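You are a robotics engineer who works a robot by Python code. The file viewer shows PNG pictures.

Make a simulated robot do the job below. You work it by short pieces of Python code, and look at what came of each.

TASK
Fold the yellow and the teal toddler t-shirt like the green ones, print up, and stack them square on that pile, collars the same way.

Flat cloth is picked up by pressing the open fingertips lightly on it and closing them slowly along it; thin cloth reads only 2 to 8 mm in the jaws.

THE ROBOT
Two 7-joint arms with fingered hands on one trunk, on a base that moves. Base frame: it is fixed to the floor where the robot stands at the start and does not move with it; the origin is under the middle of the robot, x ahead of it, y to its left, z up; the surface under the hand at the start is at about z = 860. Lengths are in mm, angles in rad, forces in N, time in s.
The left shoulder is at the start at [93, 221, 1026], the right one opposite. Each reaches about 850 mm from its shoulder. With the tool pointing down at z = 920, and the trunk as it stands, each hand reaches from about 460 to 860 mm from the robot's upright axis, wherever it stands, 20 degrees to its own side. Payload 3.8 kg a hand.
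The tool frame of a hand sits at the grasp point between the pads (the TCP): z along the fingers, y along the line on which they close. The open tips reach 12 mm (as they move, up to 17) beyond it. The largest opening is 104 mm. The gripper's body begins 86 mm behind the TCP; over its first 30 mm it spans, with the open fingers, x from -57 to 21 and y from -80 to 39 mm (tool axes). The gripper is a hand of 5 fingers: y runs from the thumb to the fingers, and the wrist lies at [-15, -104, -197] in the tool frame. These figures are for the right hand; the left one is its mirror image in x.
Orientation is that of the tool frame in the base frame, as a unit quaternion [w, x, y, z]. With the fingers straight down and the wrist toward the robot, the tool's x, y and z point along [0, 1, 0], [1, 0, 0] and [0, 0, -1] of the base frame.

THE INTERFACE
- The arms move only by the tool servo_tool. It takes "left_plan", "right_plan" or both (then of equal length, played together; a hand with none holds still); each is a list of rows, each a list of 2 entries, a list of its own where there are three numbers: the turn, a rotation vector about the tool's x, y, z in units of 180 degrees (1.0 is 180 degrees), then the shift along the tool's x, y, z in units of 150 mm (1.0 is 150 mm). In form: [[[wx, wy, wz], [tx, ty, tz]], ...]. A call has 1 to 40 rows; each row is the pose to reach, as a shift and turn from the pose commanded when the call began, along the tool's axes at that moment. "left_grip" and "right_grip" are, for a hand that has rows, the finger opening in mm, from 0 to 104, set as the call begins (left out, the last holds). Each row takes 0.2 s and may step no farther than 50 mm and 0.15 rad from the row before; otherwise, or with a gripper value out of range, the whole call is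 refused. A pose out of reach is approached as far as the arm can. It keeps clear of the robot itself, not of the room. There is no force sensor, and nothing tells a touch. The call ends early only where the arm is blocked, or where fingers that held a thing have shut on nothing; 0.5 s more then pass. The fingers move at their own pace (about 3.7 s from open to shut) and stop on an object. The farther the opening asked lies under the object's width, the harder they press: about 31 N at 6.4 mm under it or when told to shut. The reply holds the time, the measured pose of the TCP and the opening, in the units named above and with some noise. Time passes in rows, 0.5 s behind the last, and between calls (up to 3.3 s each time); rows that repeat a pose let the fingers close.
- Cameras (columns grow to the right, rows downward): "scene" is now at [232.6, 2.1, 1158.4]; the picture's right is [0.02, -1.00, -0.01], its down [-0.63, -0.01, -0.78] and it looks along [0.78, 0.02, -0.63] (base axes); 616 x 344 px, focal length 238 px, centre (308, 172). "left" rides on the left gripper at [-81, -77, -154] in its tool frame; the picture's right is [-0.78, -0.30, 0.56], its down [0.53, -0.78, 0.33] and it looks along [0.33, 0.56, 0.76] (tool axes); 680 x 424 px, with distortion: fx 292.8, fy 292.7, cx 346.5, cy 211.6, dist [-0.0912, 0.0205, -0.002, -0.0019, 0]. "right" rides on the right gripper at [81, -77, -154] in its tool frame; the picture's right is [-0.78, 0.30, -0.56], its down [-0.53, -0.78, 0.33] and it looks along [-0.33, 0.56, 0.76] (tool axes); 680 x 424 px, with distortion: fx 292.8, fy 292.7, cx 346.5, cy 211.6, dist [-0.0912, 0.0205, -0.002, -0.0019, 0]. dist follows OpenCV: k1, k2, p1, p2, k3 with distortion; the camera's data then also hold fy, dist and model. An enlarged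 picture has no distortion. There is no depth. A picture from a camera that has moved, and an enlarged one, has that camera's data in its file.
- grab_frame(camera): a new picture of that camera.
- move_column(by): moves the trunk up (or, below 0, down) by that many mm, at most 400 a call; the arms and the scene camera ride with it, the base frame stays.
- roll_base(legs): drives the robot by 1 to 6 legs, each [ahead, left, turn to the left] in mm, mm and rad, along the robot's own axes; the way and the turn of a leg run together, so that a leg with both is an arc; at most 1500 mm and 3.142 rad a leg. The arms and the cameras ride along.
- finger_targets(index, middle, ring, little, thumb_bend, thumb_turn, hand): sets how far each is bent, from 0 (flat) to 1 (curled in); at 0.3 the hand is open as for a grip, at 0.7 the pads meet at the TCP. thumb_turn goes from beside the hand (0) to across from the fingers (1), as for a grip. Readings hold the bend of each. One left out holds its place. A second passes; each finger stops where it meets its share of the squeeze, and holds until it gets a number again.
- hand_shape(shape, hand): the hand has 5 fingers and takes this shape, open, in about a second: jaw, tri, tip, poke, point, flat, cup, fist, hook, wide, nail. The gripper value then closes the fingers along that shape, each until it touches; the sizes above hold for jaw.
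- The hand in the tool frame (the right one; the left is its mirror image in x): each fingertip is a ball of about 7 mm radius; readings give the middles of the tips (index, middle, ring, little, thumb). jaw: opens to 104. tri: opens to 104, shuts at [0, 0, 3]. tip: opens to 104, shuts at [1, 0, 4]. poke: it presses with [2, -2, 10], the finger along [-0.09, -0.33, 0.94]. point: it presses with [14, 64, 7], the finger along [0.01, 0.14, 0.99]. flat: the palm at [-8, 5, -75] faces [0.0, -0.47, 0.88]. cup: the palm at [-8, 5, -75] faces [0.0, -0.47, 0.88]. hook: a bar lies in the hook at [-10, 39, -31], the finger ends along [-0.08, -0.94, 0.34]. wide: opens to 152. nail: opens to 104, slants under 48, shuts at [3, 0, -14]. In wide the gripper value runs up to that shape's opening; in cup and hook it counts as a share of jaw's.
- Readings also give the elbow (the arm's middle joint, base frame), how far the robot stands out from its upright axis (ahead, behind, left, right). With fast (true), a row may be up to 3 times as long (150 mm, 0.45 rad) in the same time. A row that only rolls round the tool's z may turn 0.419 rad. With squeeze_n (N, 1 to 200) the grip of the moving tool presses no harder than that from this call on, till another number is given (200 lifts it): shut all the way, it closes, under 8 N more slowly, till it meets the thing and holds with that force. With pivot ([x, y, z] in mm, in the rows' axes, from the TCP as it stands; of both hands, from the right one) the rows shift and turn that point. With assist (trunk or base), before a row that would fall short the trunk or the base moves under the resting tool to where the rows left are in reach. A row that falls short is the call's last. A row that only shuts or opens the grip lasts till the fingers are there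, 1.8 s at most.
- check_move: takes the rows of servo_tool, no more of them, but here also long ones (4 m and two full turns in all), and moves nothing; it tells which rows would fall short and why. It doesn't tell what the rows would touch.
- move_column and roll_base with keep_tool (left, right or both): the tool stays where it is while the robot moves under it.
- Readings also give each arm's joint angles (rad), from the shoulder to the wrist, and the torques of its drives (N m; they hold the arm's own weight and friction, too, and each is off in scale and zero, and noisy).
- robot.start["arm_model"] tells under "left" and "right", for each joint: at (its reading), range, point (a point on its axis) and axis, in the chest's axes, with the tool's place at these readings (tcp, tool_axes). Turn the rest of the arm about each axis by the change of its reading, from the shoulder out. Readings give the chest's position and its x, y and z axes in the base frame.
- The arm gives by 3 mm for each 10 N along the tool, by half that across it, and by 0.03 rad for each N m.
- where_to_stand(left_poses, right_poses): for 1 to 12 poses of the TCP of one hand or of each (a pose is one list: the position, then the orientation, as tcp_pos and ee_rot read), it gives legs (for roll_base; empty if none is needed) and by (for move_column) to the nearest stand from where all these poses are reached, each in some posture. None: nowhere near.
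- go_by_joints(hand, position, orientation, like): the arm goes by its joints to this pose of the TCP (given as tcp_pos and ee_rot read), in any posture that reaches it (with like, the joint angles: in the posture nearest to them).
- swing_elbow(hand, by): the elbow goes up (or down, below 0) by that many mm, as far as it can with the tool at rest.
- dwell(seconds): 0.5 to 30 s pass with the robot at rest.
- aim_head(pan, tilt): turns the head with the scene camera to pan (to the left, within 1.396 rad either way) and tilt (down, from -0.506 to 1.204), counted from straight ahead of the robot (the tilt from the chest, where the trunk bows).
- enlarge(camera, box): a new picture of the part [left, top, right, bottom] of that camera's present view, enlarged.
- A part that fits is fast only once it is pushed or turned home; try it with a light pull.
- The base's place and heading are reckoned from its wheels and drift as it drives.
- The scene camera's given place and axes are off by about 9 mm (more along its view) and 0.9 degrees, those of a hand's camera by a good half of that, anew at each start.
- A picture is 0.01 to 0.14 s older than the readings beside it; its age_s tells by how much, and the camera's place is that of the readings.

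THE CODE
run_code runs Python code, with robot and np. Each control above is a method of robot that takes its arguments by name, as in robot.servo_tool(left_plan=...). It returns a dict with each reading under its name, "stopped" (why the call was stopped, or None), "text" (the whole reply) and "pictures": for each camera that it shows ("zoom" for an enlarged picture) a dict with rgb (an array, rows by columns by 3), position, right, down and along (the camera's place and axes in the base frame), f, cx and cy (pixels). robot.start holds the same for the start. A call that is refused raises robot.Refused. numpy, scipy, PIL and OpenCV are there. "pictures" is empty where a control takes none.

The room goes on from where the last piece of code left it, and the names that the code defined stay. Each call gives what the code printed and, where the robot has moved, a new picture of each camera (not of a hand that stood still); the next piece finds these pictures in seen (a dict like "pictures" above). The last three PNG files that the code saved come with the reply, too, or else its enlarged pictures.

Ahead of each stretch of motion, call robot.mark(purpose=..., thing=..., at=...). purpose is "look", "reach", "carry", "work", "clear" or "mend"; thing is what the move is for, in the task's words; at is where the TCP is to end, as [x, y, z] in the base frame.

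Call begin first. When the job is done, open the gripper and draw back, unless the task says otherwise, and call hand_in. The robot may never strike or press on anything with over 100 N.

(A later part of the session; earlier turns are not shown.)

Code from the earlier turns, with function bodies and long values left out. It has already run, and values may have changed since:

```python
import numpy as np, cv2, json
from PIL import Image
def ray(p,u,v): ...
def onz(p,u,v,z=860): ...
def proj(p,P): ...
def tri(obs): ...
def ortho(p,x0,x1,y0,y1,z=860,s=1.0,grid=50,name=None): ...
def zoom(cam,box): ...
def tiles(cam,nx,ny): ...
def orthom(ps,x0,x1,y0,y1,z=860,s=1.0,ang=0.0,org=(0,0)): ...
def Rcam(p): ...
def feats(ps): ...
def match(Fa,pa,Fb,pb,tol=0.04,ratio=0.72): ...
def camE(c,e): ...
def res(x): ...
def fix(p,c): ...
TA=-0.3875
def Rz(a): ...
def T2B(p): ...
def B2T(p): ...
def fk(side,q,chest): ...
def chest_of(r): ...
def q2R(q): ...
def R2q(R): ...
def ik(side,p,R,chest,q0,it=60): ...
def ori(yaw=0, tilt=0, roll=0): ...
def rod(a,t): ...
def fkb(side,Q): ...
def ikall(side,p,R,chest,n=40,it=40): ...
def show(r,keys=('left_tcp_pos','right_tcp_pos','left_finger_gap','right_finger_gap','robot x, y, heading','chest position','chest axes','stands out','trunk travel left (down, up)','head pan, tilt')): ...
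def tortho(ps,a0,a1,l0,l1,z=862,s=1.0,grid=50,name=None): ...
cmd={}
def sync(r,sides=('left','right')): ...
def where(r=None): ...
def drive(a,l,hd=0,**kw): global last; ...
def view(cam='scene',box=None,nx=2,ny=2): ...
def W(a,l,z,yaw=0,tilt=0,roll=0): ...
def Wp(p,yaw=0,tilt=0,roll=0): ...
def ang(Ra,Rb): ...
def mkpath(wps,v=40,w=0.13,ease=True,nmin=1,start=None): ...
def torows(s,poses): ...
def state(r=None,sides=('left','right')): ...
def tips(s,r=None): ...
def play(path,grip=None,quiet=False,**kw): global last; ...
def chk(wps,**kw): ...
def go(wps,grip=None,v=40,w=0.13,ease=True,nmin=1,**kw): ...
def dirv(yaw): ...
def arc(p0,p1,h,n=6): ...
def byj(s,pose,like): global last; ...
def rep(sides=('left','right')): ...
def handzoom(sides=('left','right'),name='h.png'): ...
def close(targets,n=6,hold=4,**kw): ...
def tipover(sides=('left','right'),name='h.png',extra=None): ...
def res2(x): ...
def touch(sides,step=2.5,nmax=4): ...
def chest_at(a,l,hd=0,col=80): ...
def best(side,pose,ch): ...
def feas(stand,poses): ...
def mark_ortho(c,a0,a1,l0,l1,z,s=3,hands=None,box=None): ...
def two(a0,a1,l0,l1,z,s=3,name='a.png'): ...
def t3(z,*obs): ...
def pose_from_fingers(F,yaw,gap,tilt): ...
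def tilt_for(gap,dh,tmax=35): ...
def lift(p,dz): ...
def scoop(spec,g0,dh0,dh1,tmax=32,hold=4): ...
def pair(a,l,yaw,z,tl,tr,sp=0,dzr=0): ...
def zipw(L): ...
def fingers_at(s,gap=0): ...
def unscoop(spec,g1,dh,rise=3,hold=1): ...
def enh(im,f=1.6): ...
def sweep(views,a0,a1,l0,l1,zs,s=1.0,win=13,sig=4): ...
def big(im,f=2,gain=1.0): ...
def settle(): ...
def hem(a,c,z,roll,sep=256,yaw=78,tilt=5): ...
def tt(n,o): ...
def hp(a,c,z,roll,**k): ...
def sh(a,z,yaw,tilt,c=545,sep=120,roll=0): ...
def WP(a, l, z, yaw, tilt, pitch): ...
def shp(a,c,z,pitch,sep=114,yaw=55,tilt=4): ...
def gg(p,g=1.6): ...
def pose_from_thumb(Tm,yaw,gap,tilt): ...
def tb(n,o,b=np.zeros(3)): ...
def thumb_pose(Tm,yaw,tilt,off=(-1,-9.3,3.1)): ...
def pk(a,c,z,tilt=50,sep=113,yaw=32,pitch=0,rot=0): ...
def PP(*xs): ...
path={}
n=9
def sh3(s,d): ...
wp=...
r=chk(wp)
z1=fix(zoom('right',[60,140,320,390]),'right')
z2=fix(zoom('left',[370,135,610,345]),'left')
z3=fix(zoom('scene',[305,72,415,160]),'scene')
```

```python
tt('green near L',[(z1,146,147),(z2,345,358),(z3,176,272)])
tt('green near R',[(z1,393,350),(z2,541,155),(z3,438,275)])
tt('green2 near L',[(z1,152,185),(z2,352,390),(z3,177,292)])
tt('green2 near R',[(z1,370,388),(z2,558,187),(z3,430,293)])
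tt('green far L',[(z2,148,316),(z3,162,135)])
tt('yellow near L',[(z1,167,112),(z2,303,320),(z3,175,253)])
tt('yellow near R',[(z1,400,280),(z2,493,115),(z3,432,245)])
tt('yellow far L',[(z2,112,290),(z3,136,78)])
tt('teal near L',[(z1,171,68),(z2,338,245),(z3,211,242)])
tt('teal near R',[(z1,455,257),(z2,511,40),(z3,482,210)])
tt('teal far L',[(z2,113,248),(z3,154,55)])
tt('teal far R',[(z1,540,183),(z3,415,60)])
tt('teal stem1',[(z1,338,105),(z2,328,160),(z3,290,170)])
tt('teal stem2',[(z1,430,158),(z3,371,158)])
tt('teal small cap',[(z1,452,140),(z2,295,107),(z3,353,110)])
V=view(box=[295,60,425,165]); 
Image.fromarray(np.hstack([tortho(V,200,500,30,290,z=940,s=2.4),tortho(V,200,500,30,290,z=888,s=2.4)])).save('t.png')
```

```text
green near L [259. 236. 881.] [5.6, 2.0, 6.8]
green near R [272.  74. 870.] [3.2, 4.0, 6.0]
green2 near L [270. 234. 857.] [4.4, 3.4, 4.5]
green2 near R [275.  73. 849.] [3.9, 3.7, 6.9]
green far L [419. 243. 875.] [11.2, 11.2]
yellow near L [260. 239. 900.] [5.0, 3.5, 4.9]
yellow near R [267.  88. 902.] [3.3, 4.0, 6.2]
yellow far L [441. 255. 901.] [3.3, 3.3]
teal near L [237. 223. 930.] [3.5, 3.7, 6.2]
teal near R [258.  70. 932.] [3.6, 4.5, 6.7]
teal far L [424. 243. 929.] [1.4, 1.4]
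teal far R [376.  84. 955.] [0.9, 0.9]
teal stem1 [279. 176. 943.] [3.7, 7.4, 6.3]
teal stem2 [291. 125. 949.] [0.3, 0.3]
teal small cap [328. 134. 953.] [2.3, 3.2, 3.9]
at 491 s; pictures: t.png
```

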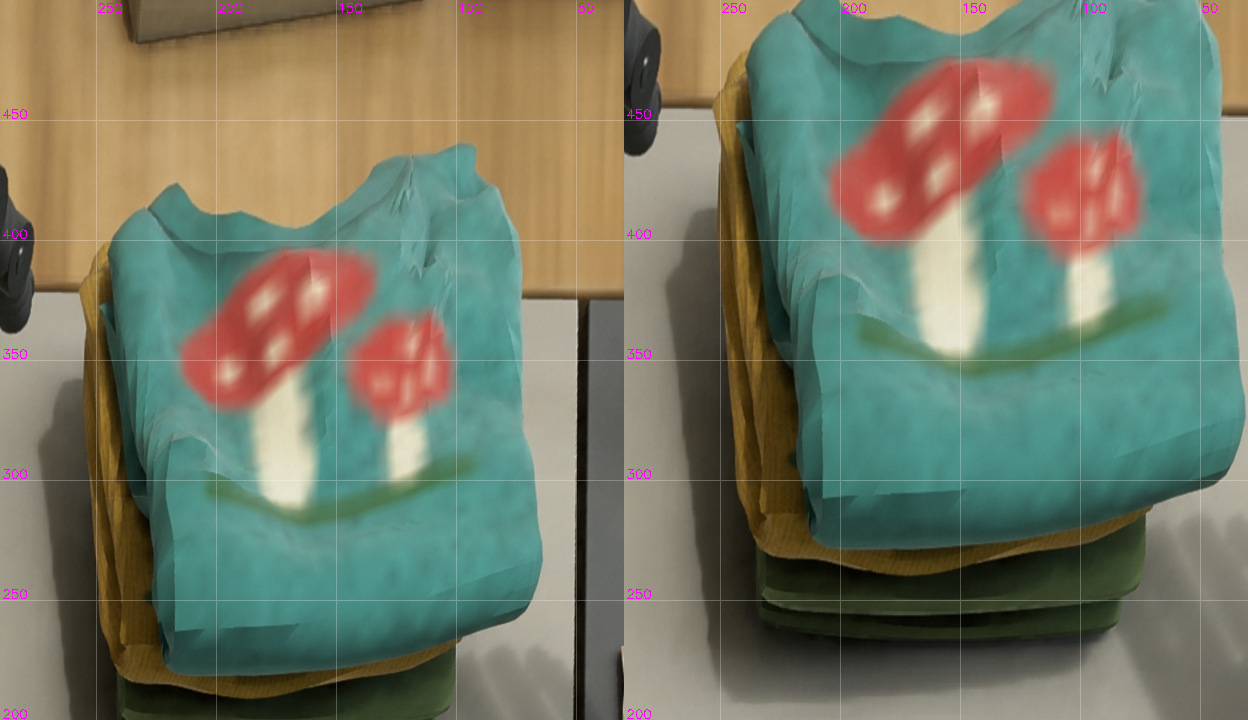

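```python
robot.mark(purpose='work',thing='stack of folded t-shirts, press flat',at=list(T2B([292,165,852])))
last=robot.hand_shape(shape='flat',hand='left')
wp={'left':[W(280,255,975,-58,40,0),W(292,172,935,-80,30,0),W(292,166,905,-82,30,0)],'right':[W(225,10,1005,29,45,0),W(185,-5,1030,29,38,0),W(175,-8,1035,29,36,0)]}
r=chk(wp)
if 'every row' in r['text']: go(wp,v=26,w=0.12)
rep()
```

```text
9 rows: every row is in reach
left fingertips at the last pose, as now bent (base frame): [[622.0, -228.0, 967.0], [641.0, -243.0, 964.0], [664.0, -240.0, 970.0], [691.0, -221.0, 966.0], [599.0, -175.0, 970.0]]
right fingertips at the last pose, as now bent (base frame): [[502.0, -271.0, 1049.0], [504.0, -288.0, 1049.0], [503.0, -304.0, 1052.0], [498.0, -321.0, 1063.0], [453.0, -283.0, 1015.0]]
left at [291.8 163.3 904.6] err [-0.2 -2.7 -0.4] rot 0.005 gap 0.0 q [ 1.81  0.16 -2.31  1.14  0.6   0.58  1.14] elbow [  63.  537. 1190.]
right at [ 175.   -10.4 1034.3] err [ 0.  -2.4 -0.7] rot 0.006 gap 45.5 q [ 0.23  2.33 -0.66  2.31  1.48  0.55  0.35] elbow [-227. -154. 1362.]
left [0.01, 0.0, 0.0, 0.03, 0.7, 0.0] [16.6, 1.5, 6.71, -3.29, 0.68, 0.46, -0.02]
[[290.0, 91.0, 969.2], [315.0, 83.3, 974.5], [256.9, 132.0, 973.3]]
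right [0.53, 0.53, 0.53, 0.53, 0.52, 1.0] [5.53, 12.31, 6.66, -2.08, 0.23, 1.28, 0.05]
[[195.7, 7.4, 1048.5], [203.6, -7.0, 1048.5], [155.7, -21.1, 1014.6]]
at 495 s; pictures: scene, right, left
```

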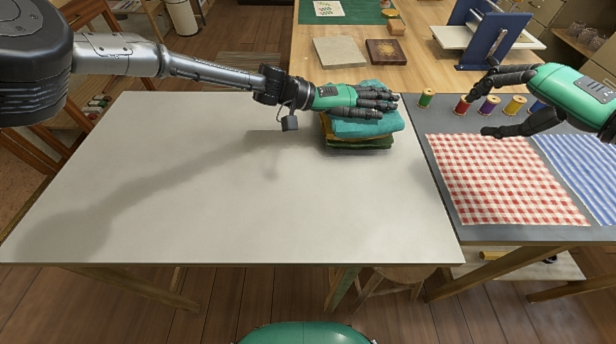

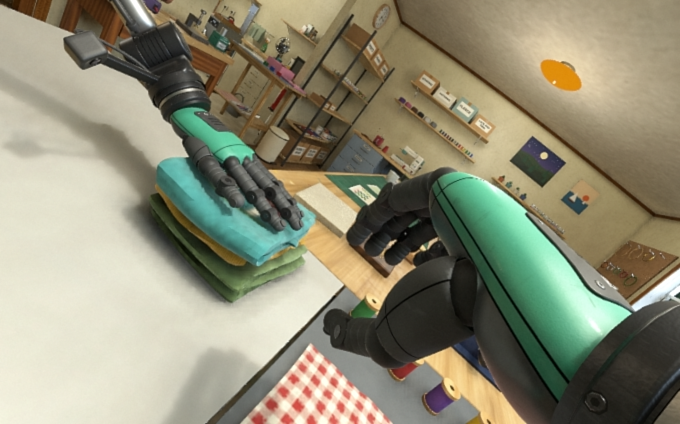

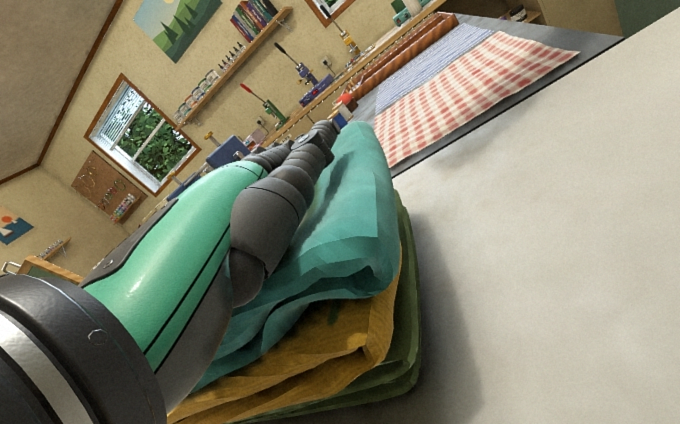

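```python
wp={'left':[W(294,166,880,-82,30,0),W(294,166,860,-82,30,0)]}
r=chk({'left':wp['left']+[W(294,166,846,-82,30,0)]})
if 'every row' in r['text']:
    go(wp,v=11); rep()
    touch(['left'],step=4,nmax=3); state(sides=['left']); rep()
```

```text
3 rows: every row is in reach
left fingertips at the last pose, as now bent (base frame): [[623.0, -230.0, 911.0], [642.0, -246.0, 915.0], [666.0, -243.0, 915.0], [694.0, -223.0, 911.0], [607.0, -179.0, 915.0]]
left at [294.8 164.  863.7] err [ 0.8 -2.   3.7] rot 0.007 gap 0.0 q [ 1.63  0.17 -2.16  1.03  0.37  0.57  1.2 ] elbow [  62.  539. 1141.]
left [0.0, 0.0, 0.0, 0.0, 0.7, 0.0] [13.32, 1.01, 3.97, -1.74, -0.1, -0.2, -0.03]
[[293.0, 91.8, 935.8], [317.8, 84.5, 934.3], [259.6, 133.0, 932.5]]
right [0.53, 0.53, 0.53, 0.53, 0.52, 1.0] [6.6, 12.69, 6.91, -1.59, 0.33, 1.18, 0.08]
[[195.1, 8.0, 1048.7], [203.0, -6.4, 1048.8], [155.2, -20.4, 1014.7]]
{'left': (2.9, 860.8, 11.89)}
{'left': (0.8, 860.0, 9.68)}
left at [294.8 164.  860. ] err [ 0.8 -2.   8. ] rot 0.01 gap 95.9 q [ 1.62  0.17 -2.15  1.01  0.36  0.58  1.19] elbow [  62.  538. 1136.]
left [0.0, 0.0, 0.0, 0.0, 0.7, 0.0] [9.68, 0.07, 0.27, -1.03, -0.97, -0.44, -0.1]
[[291.6, 92.9, 929.6], [316.3, 85.2, 931.2], [258.5, 133.0, 929.0]]
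right [0.53, 0.53, 0.53, 0.53, 0.52, 1.0] [6.09, 11.98, 6.97, -1.55, 0.32, 1.18, 0.06]
[[194.2, 8.1, 1049.3], [202.1, -6.4, 1049.4], [154.3, -20.3, 1015.3]]
at 499 s; pictures: scene, left
```

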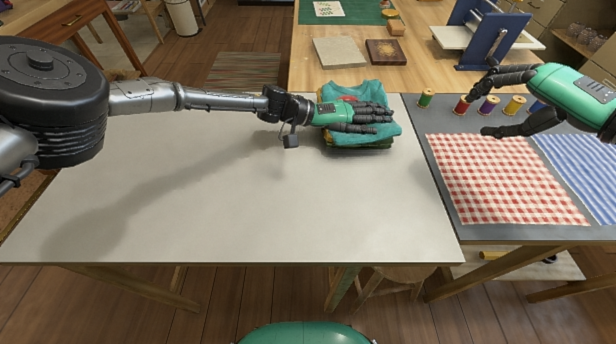

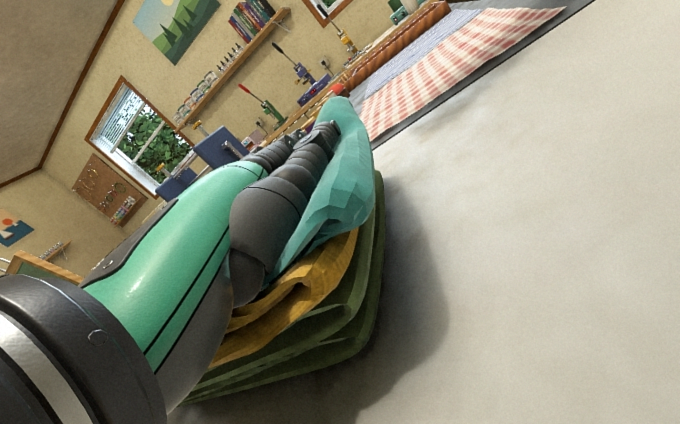

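```python
robot.mark(purpose='clear',thing='stack of folded t-shirts',at=list(T2B([200,400,1020])))
wp={'left':[W(294,166,880,-82,30,0),W(290,172,935,-81,29,0),W(250,290,995,-72,20,0),W(200,400,1020,-62,12,0)]}
r=chk(wp)
if 'every row' in r['text']: go(wp,v=28,w=0.1)
z1=fix(zoom('right',[130,130,340,330]),'right'); z3=fix(zoom('scene',[305,72,415,160]),'scene')
Image.fromarray(gg(z1,1.3)).save('r.png'); Image.fromarray(gg(z3,1.3)).save('s.png')
V=view(box=[295,60,425,165]); 
Image.fromarray(np.hstack([tortho(V,200,500,30,290,z=935,s=2.4),tortho(V,200,500,30,290,z=888,s=2.4)])).save('t.png')
```

```text
11 rows: every row is in reach
left fingertips at the last pose, as now bent (base frame): [[650.0, -1.0, 1064.0], [674.0, -10.0, 1060.0], [694.0, 1.0, 1064.0], [714.0, 26.0, 1077.0], [617.0, 38.0, 1078.0]]
left at [ 200.   397.9 1019.4] err [-0.  -2.1 -0.6] rot 0.004 gap 0.0 q [ 2.58  0.9  -2.57  2.05 -0.6   0.39  2.4 ] elbow [ -88.  731. 1309.]
at 503 s; pictures: scene, left, r.png, s.png, t.png
```

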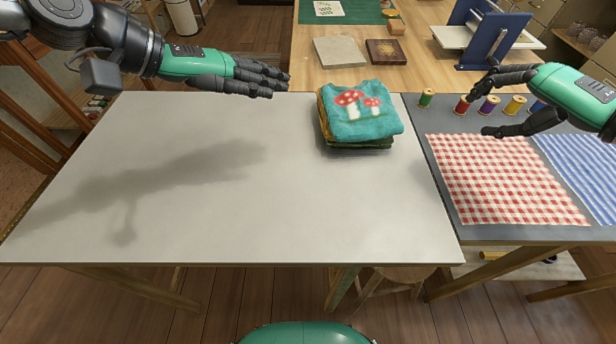

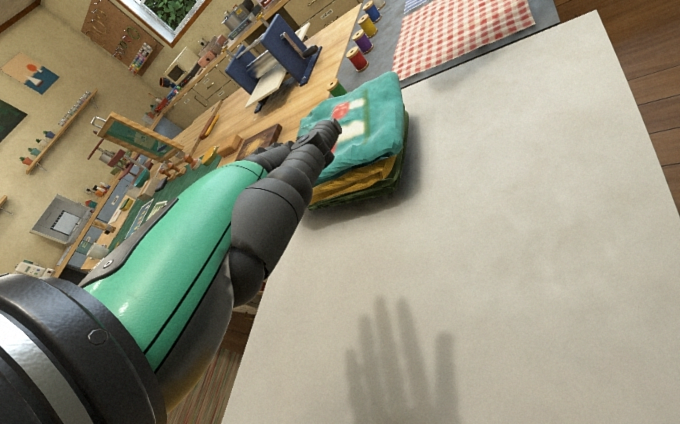

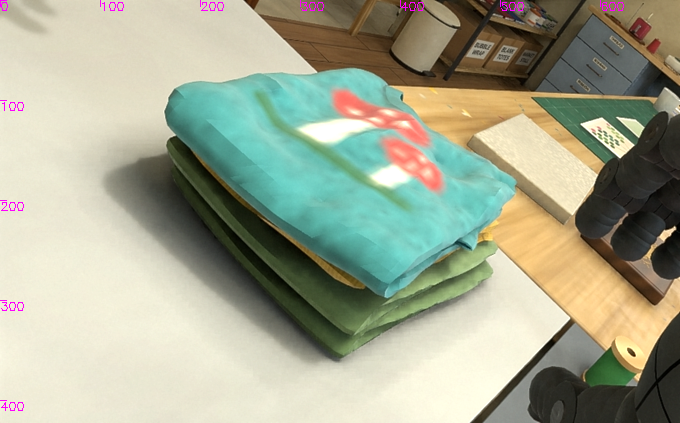

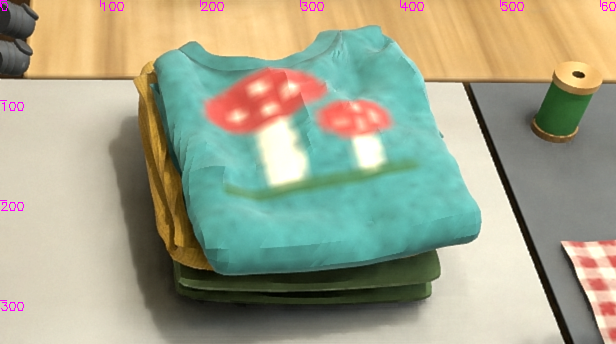

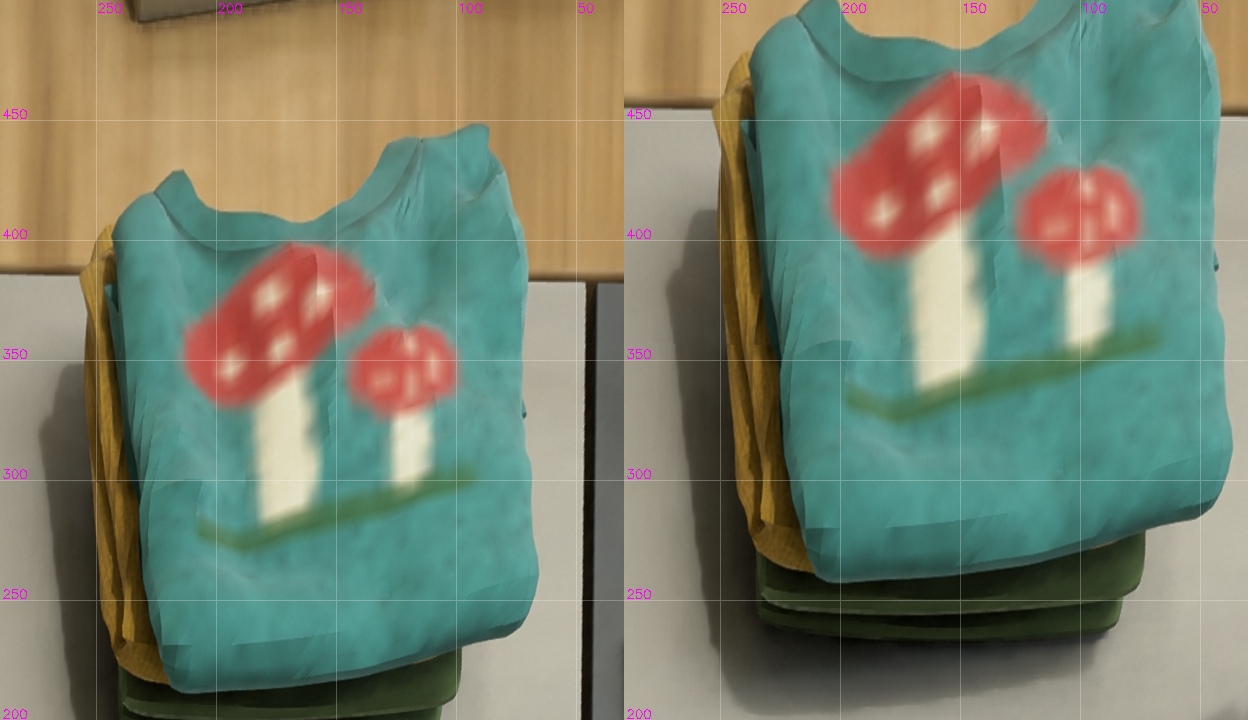

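```python
z2=fix(zoom('left',[290,55,430,225]),'left'); Image.fromarray(gg(z2,1.4)).save('l.png')
for n,o in {'green near L':[(z1,168,146),(z3,176,272)],'green near R':[(z1,352,330),(z3,438,275)],'green far R':[(z1,496,248)],
 'teal near L':[(z1,167,108),(z3,213,266)],'teal near R':[(z1,388,287),(z3,479,230)],'teal far R':[(z1,516,182),(z3,385,32)],'teal tip L':[(z1,362,72),(z3,192,41)],
 'stem1':[(z1,308,130),(z3,288,182)],'stem2':[(z1,378,180),(z3,371,167)],'small cap':[(z1,415,163),(z3,354,117)],'big cap':[(z1,378,115),(z3,268,100)],'sleeve tip':[(z1,473,247),(z3,442,135)]}.items():
    if len(o)>1: tt(n,o)
im=tortho(view('right',box=[140,140,320,320]),200,480,30,290,z=932,s=2.4); im2=tortho(view('right',box=[140,140,320,320]),200,480,30,290,z=885,s=2.4)
Image.fromarray(np.hstack([im,im2])).save('t.png')
```

```text
green near L [261. 233. 881.] [4.5, 4.5]
green near R [261.  74. 881.] [1.6, 1.6]
teal near L [229. 218. 923.] [1.2, 1.2]
teal near R [248.  68. 929.] [2.2, 2.2]
teal far R [421.  91. 947.] [0.7, 0.7]
teal tip L [380. 223. 955.] [9.8, 9.8]
stem1 [276. 173. 942.] [0.7, 0.7]
stem2 [287. 125. 944.] [0.4, 0.4]
small cap [327. 129. 949.] [0.8, 0.8]
big cap [344. 178. 947.] [1.6, 1.6]
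sleeve tip [339.  67. 927.] [0.3, 0.3]
at 503 s; pictures: l.png, t.png
```

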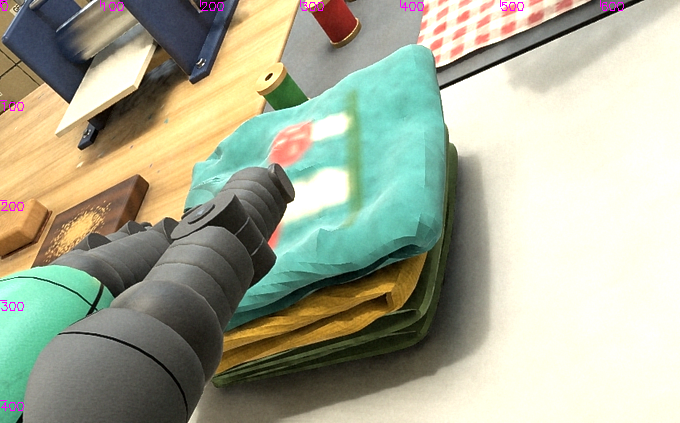

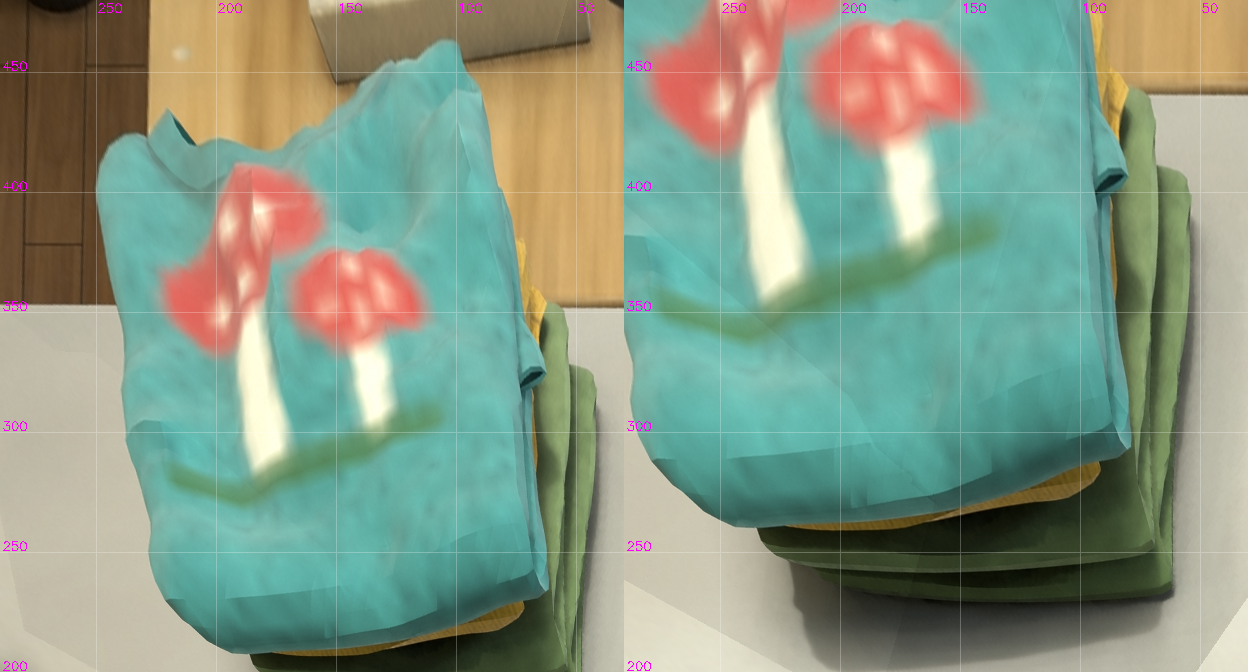

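Request:
hand_in()

```text
Handed in.
```

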